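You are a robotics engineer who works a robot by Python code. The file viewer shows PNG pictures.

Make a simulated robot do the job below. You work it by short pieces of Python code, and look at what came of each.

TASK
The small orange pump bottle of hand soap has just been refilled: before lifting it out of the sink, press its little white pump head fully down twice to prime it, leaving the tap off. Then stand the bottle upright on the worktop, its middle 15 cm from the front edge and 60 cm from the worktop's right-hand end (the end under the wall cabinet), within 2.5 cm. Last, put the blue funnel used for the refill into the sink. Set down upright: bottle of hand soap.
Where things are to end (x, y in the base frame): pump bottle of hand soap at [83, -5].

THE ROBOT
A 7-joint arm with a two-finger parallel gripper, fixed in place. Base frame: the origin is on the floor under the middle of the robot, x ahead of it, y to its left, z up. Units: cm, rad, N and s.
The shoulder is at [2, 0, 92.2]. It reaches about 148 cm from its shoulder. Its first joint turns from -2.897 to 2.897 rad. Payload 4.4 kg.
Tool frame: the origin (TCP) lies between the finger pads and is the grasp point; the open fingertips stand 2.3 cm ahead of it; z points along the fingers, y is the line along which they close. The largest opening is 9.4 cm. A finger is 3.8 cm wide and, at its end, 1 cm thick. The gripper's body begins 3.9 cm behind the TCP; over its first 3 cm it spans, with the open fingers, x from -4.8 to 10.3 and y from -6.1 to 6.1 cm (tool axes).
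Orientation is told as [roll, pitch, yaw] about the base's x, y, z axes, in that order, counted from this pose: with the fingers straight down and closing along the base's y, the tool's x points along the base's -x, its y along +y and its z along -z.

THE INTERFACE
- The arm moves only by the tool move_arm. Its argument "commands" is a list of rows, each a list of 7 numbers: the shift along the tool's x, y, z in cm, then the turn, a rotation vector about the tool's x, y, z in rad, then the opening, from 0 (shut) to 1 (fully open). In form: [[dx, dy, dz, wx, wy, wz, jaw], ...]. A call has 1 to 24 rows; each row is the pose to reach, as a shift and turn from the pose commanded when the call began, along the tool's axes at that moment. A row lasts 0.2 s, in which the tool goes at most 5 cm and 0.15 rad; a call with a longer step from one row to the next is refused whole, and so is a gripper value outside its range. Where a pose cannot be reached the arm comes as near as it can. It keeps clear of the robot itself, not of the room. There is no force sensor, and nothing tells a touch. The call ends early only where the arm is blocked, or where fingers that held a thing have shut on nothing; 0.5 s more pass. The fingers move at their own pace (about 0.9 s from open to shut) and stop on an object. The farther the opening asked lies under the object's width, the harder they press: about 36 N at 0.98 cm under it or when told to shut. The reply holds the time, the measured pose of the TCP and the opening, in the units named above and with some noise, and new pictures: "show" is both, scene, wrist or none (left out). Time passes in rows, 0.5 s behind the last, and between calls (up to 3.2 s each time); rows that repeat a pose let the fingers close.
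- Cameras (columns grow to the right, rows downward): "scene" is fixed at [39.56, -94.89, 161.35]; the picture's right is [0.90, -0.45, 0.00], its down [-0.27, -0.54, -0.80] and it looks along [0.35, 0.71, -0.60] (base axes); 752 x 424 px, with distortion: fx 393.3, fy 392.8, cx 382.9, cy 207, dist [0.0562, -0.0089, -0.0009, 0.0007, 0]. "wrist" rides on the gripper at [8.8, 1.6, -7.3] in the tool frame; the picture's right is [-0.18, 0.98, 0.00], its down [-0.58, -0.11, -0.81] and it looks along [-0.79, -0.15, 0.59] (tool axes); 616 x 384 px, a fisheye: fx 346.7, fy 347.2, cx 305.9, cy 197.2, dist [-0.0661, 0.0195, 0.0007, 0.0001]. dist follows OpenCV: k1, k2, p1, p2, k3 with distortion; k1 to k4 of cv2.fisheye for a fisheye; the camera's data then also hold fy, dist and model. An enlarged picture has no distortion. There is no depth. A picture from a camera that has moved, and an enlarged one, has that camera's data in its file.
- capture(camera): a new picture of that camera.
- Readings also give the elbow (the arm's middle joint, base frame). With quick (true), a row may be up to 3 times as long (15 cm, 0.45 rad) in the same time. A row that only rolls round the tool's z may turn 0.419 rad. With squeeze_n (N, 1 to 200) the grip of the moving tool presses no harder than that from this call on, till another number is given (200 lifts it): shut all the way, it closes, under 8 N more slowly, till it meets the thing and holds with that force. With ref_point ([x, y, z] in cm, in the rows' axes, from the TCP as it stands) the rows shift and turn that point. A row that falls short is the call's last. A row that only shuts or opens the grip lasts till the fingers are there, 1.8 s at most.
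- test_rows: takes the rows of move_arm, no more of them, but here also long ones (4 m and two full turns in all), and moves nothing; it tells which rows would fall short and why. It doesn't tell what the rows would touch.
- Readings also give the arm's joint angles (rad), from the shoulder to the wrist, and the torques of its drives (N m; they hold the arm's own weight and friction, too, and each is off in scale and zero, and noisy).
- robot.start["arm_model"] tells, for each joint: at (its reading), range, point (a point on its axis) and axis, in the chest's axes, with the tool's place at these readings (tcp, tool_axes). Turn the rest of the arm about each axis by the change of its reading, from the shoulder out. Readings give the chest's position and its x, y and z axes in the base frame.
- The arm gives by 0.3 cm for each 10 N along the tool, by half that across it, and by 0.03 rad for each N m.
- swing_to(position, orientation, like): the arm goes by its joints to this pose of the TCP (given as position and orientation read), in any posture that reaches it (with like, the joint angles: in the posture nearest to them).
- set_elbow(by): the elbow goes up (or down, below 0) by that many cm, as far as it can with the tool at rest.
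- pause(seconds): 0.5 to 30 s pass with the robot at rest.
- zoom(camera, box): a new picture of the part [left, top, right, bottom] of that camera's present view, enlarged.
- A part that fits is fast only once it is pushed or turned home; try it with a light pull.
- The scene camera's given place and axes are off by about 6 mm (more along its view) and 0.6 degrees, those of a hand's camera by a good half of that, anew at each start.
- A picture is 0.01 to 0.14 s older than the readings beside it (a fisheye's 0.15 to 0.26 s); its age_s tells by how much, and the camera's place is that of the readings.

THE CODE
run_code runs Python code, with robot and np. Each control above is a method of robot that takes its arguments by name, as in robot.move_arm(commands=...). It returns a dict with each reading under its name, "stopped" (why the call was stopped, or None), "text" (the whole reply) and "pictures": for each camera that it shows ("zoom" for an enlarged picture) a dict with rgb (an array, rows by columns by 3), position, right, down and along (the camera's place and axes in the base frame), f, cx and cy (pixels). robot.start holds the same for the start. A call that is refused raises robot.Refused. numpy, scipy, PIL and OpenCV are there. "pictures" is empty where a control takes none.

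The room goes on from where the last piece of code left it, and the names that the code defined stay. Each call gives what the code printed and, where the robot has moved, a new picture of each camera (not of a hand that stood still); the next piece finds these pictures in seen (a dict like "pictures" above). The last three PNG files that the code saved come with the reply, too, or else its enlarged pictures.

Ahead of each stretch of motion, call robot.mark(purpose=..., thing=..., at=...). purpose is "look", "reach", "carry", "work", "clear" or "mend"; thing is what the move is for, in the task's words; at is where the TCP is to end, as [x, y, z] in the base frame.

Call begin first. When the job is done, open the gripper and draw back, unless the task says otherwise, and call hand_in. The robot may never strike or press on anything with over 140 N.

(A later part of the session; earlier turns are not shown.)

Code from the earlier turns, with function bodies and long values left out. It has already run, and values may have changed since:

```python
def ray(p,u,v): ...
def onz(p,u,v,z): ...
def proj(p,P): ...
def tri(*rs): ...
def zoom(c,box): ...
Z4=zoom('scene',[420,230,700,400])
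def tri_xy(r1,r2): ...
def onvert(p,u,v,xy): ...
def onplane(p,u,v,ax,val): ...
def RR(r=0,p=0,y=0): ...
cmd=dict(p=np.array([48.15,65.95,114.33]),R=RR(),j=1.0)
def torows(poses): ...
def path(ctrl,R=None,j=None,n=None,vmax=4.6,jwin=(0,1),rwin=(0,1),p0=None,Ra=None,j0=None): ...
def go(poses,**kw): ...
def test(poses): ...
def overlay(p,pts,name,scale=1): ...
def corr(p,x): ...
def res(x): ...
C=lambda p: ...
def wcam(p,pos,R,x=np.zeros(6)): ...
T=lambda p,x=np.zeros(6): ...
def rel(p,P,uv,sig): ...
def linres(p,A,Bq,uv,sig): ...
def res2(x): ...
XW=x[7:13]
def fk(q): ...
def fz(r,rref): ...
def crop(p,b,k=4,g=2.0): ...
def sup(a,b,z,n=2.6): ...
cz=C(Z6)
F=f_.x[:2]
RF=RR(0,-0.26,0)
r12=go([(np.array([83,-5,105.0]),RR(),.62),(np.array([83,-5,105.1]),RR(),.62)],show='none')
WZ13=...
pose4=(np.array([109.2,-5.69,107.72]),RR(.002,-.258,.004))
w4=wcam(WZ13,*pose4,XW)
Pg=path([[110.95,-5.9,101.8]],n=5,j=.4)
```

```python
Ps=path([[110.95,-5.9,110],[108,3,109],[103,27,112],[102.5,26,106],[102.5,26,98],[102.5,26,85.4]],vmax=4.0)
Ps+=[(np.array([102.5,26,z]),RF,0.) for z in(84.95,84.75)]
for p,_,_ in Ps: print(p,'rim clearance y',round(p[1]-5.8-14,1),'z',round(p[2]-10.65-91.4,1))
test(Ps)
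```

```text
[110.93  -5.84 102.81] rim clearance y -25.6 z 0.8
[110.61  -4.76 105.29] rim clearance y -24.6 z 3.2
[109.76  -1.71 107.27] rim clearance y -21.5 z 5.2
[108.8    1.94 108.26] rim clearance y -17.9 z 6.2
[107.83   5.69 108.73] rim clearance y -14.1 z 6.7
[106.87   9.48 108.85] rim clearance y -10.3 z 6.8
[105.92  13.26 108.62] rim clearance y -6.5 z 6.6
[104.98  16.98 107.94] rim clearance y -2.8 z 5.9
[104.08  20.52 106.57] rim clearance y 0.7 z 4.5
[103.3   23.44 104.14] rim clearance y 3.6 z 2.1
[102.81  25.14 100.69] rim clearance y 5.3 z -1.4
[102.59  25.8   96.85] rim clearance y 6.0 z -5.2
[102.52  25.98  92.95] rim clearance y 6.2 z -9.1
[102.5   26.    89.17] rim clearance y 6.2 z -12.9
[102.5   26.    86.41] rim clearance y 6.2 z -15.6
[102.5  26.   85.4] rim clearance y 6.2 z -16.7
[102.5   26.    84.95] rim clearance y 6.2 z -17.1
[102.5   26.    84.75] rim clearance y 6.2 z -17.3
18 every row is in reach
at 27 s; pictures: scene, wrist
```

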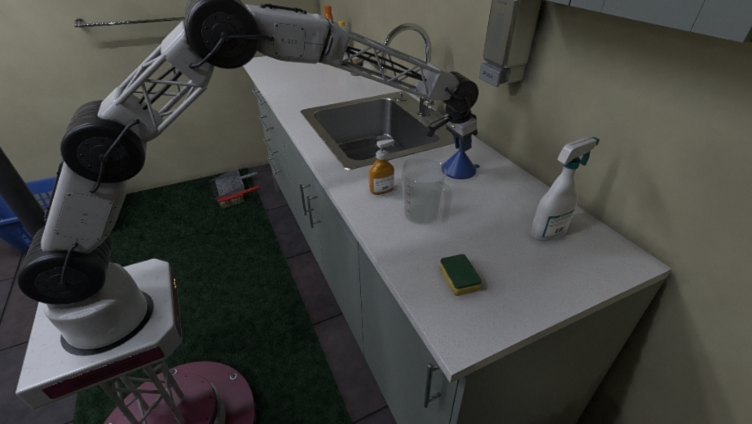

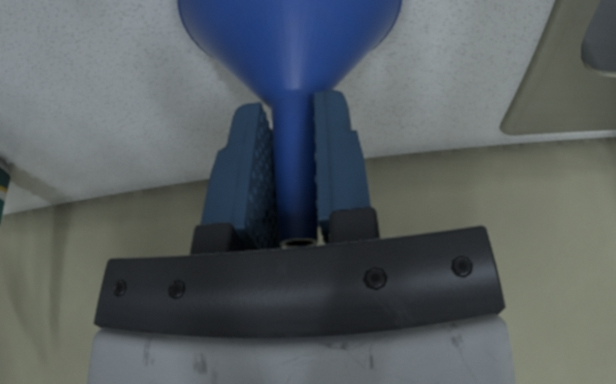

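```python
robot.mark(purpose='carry',thing='blue funnel',at=[102.5,26,84.8])
r15=go(Ps,show='none')
Z21=zoom('scene',[330,85,450,175])
WZ15=zoom('wrist',[150,0,450,260])
```

```text
n 18 cmd [102.5   26.    84.75] stopped None
time_s: 30.8
position: [102.43, 25.95, 84.77]
orientation: [-0.001, -0.261, 0.0]
width: 1.77
joint angles: [-0.265, 0.585, 0.311, 1.363, -0.117, 0.635, 0.351]
joint torques: [0.42, -49.62, -45.47, -32.56, 0.09, -0.26, 0.21]
elbow: [48.44, 12.38, 137.92]
joints allow a turn about the tool's z of: [2.618, -3.316]
chest position: [-0.06, -0.03, 92.31]
chest axes: [[1.0, 0.0, 0.0], [0.0, 1.0, 0.0], [0.0, 0.0, 1.0]]
at 31 s; pictures: scene, wrist, 074_zoom.png, 075_zoom.png
```

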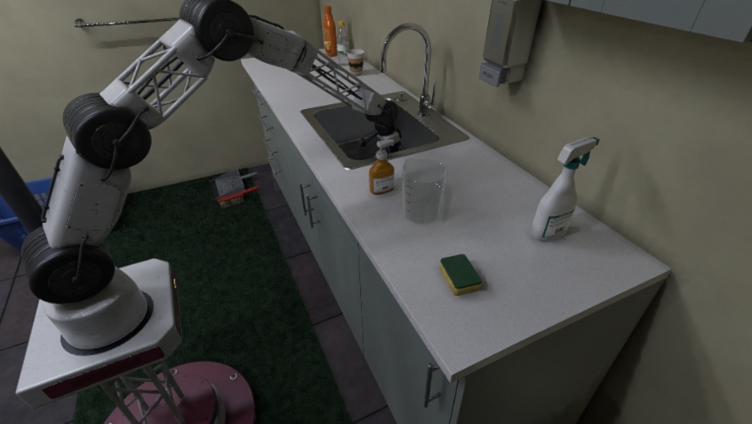

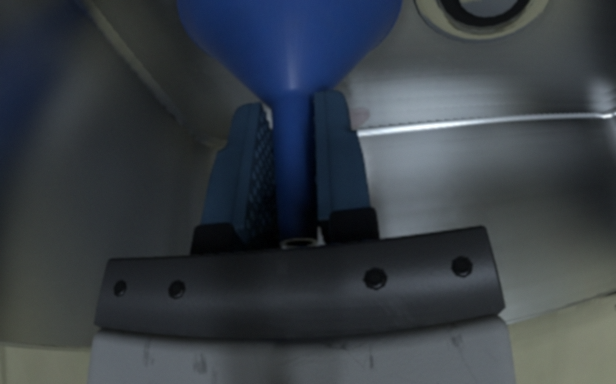

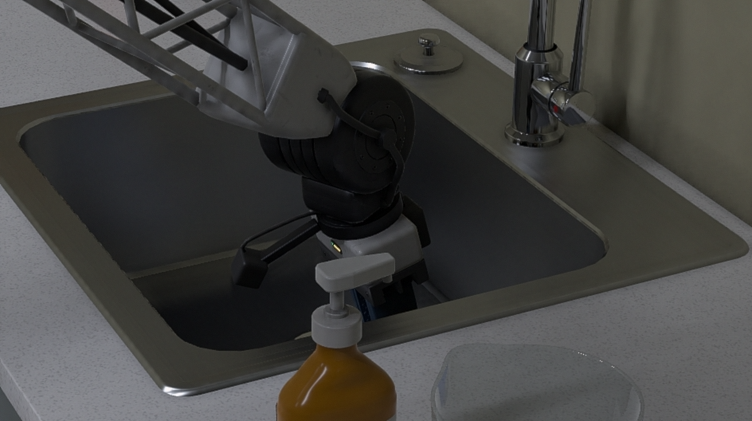

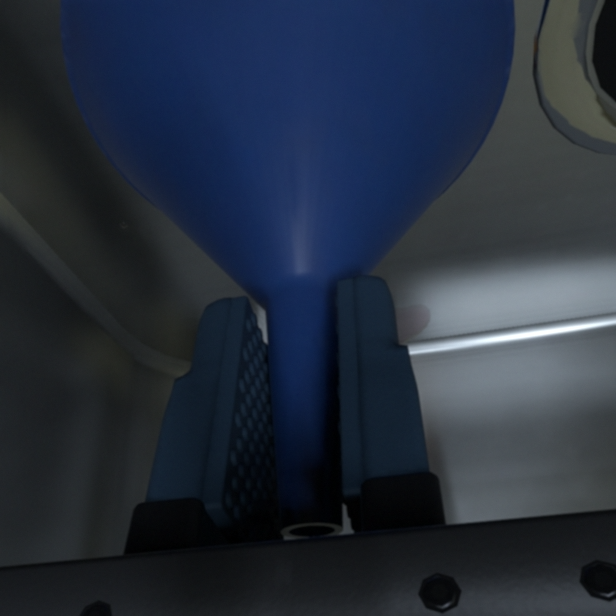

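```python
robot.mark(purpose='clear',thing='blue funnel',at=[88,26,110])
r16=go([(cmd['p'],RF,.6)],show='none')
if r16['width']>4:
    r17=go(path([[101,26,95],[99,26,106],[88,26,110]],R=RR(),j=1.0,jwin=(.2,.8),rwin=(.2,1)),show='none')
Z22=zoom('scene',[300,60,480,230])
WZ16=zoom('wrist',[170,0,450,230])
```

```text
n 1 cmd [102.5   26.    84.75] stopped None
time_s: 31.6
position: [102.44, 25.96, 84.79]
orientation: [-0.001, -0.261, 0.0]
width: 5.64
joint angles: [-0.265, 0.585, 0.311, 1.363, -0.117, 0.635, 0.351]
joint torques: [-0.89, -48.14, -43.8, -31.6, 0.2, -0.06, 0.35]
elbow: [48.44, 12.38, 137.92]
joints allow a turn about the tool's z of: [2.618, -3.316]
chest position: [-0.06, -0.03, 92.31]
chest axes: [[1.0, 0.0, 0.0], [0.0, 1.0, 0.0], [0.0, 0.0, 1.0]]
n 9 cmd [ 88.  26. 110.] stopped None
time_s: 33.9
position: [87.79, 26.02, 110.07]
orientation: [0.001, -0.003, 0.0]
width: 9.4
joint angles: [-0.293, 0.304, 0.23, 1.497, 0.002, 1.107, 0.293]
joint torques: [0.44, -39.05, -40.66, -36.54, 0.16, 0.2, 0.15]
elbow: [32.17, 9.02, 151.05]
joints allow a turn about the tool's z of: [2.618, -3.316]
chest position: [-0.06, -0.03, 92.31]
chest axes: [[1.0, 0.0, 0.0], [0.0, 1.0, 0.0], [0.0, 0.0, 1.0]]
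at 34 s; pictures: scene, wrist, 079_zoom.png, 080_zoom.png
```

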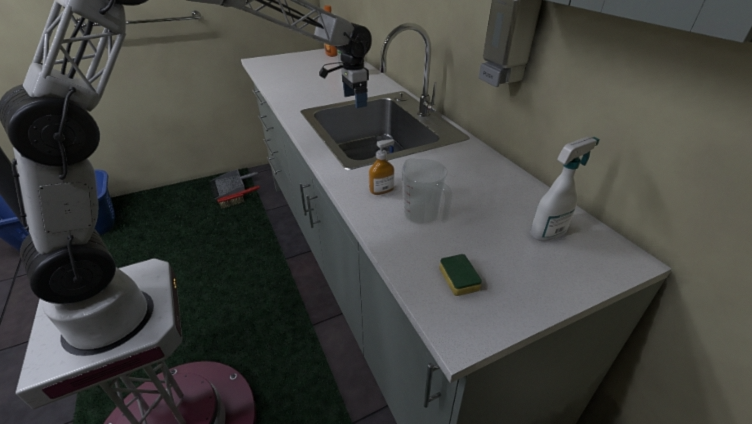

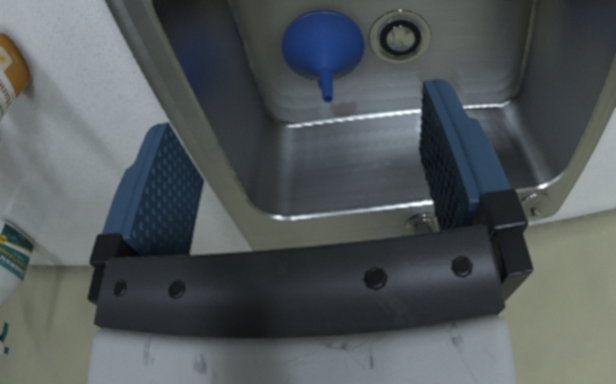

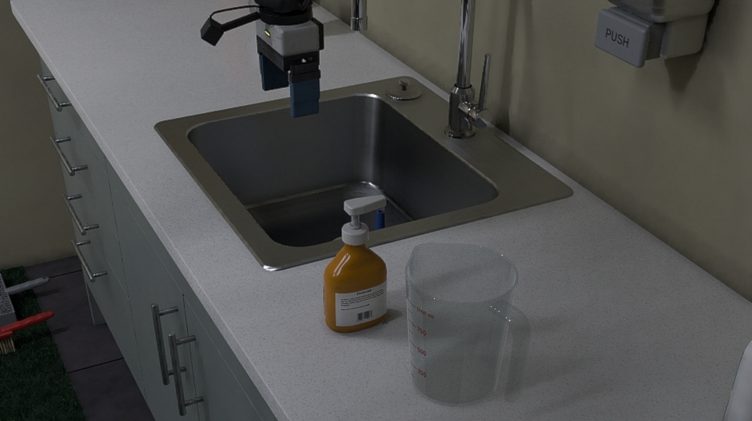

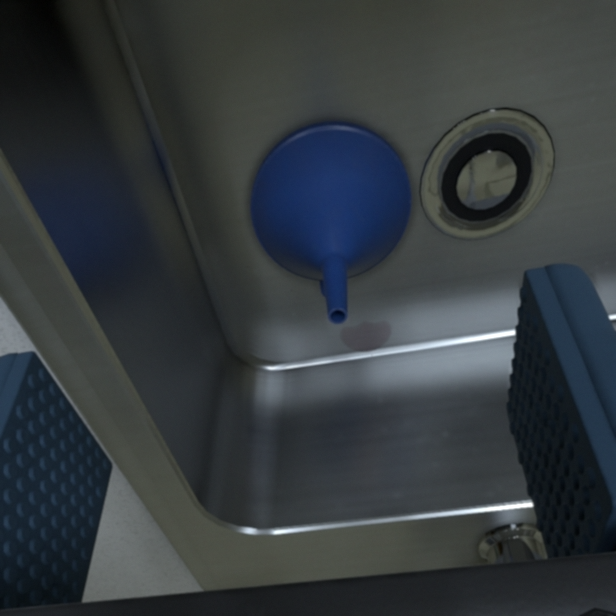

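```python
b=onz(C(Z22),355,227,104.6);print('collar top',b)
print('front edge',onz(C(Z22),250,373,91.2),'corner',onz(C(Z4),117,360,91.2))
```

```text
collar top [ 82.95  -5.02 104.6 ]
front edge [67.34 -9.02 91.2 ] corner [ 68.19 -65.13  91.2 ]
at 34 s; pictures: none, as the robot has not moved
```

Request:
hand_in()

```text
Handed in.
```

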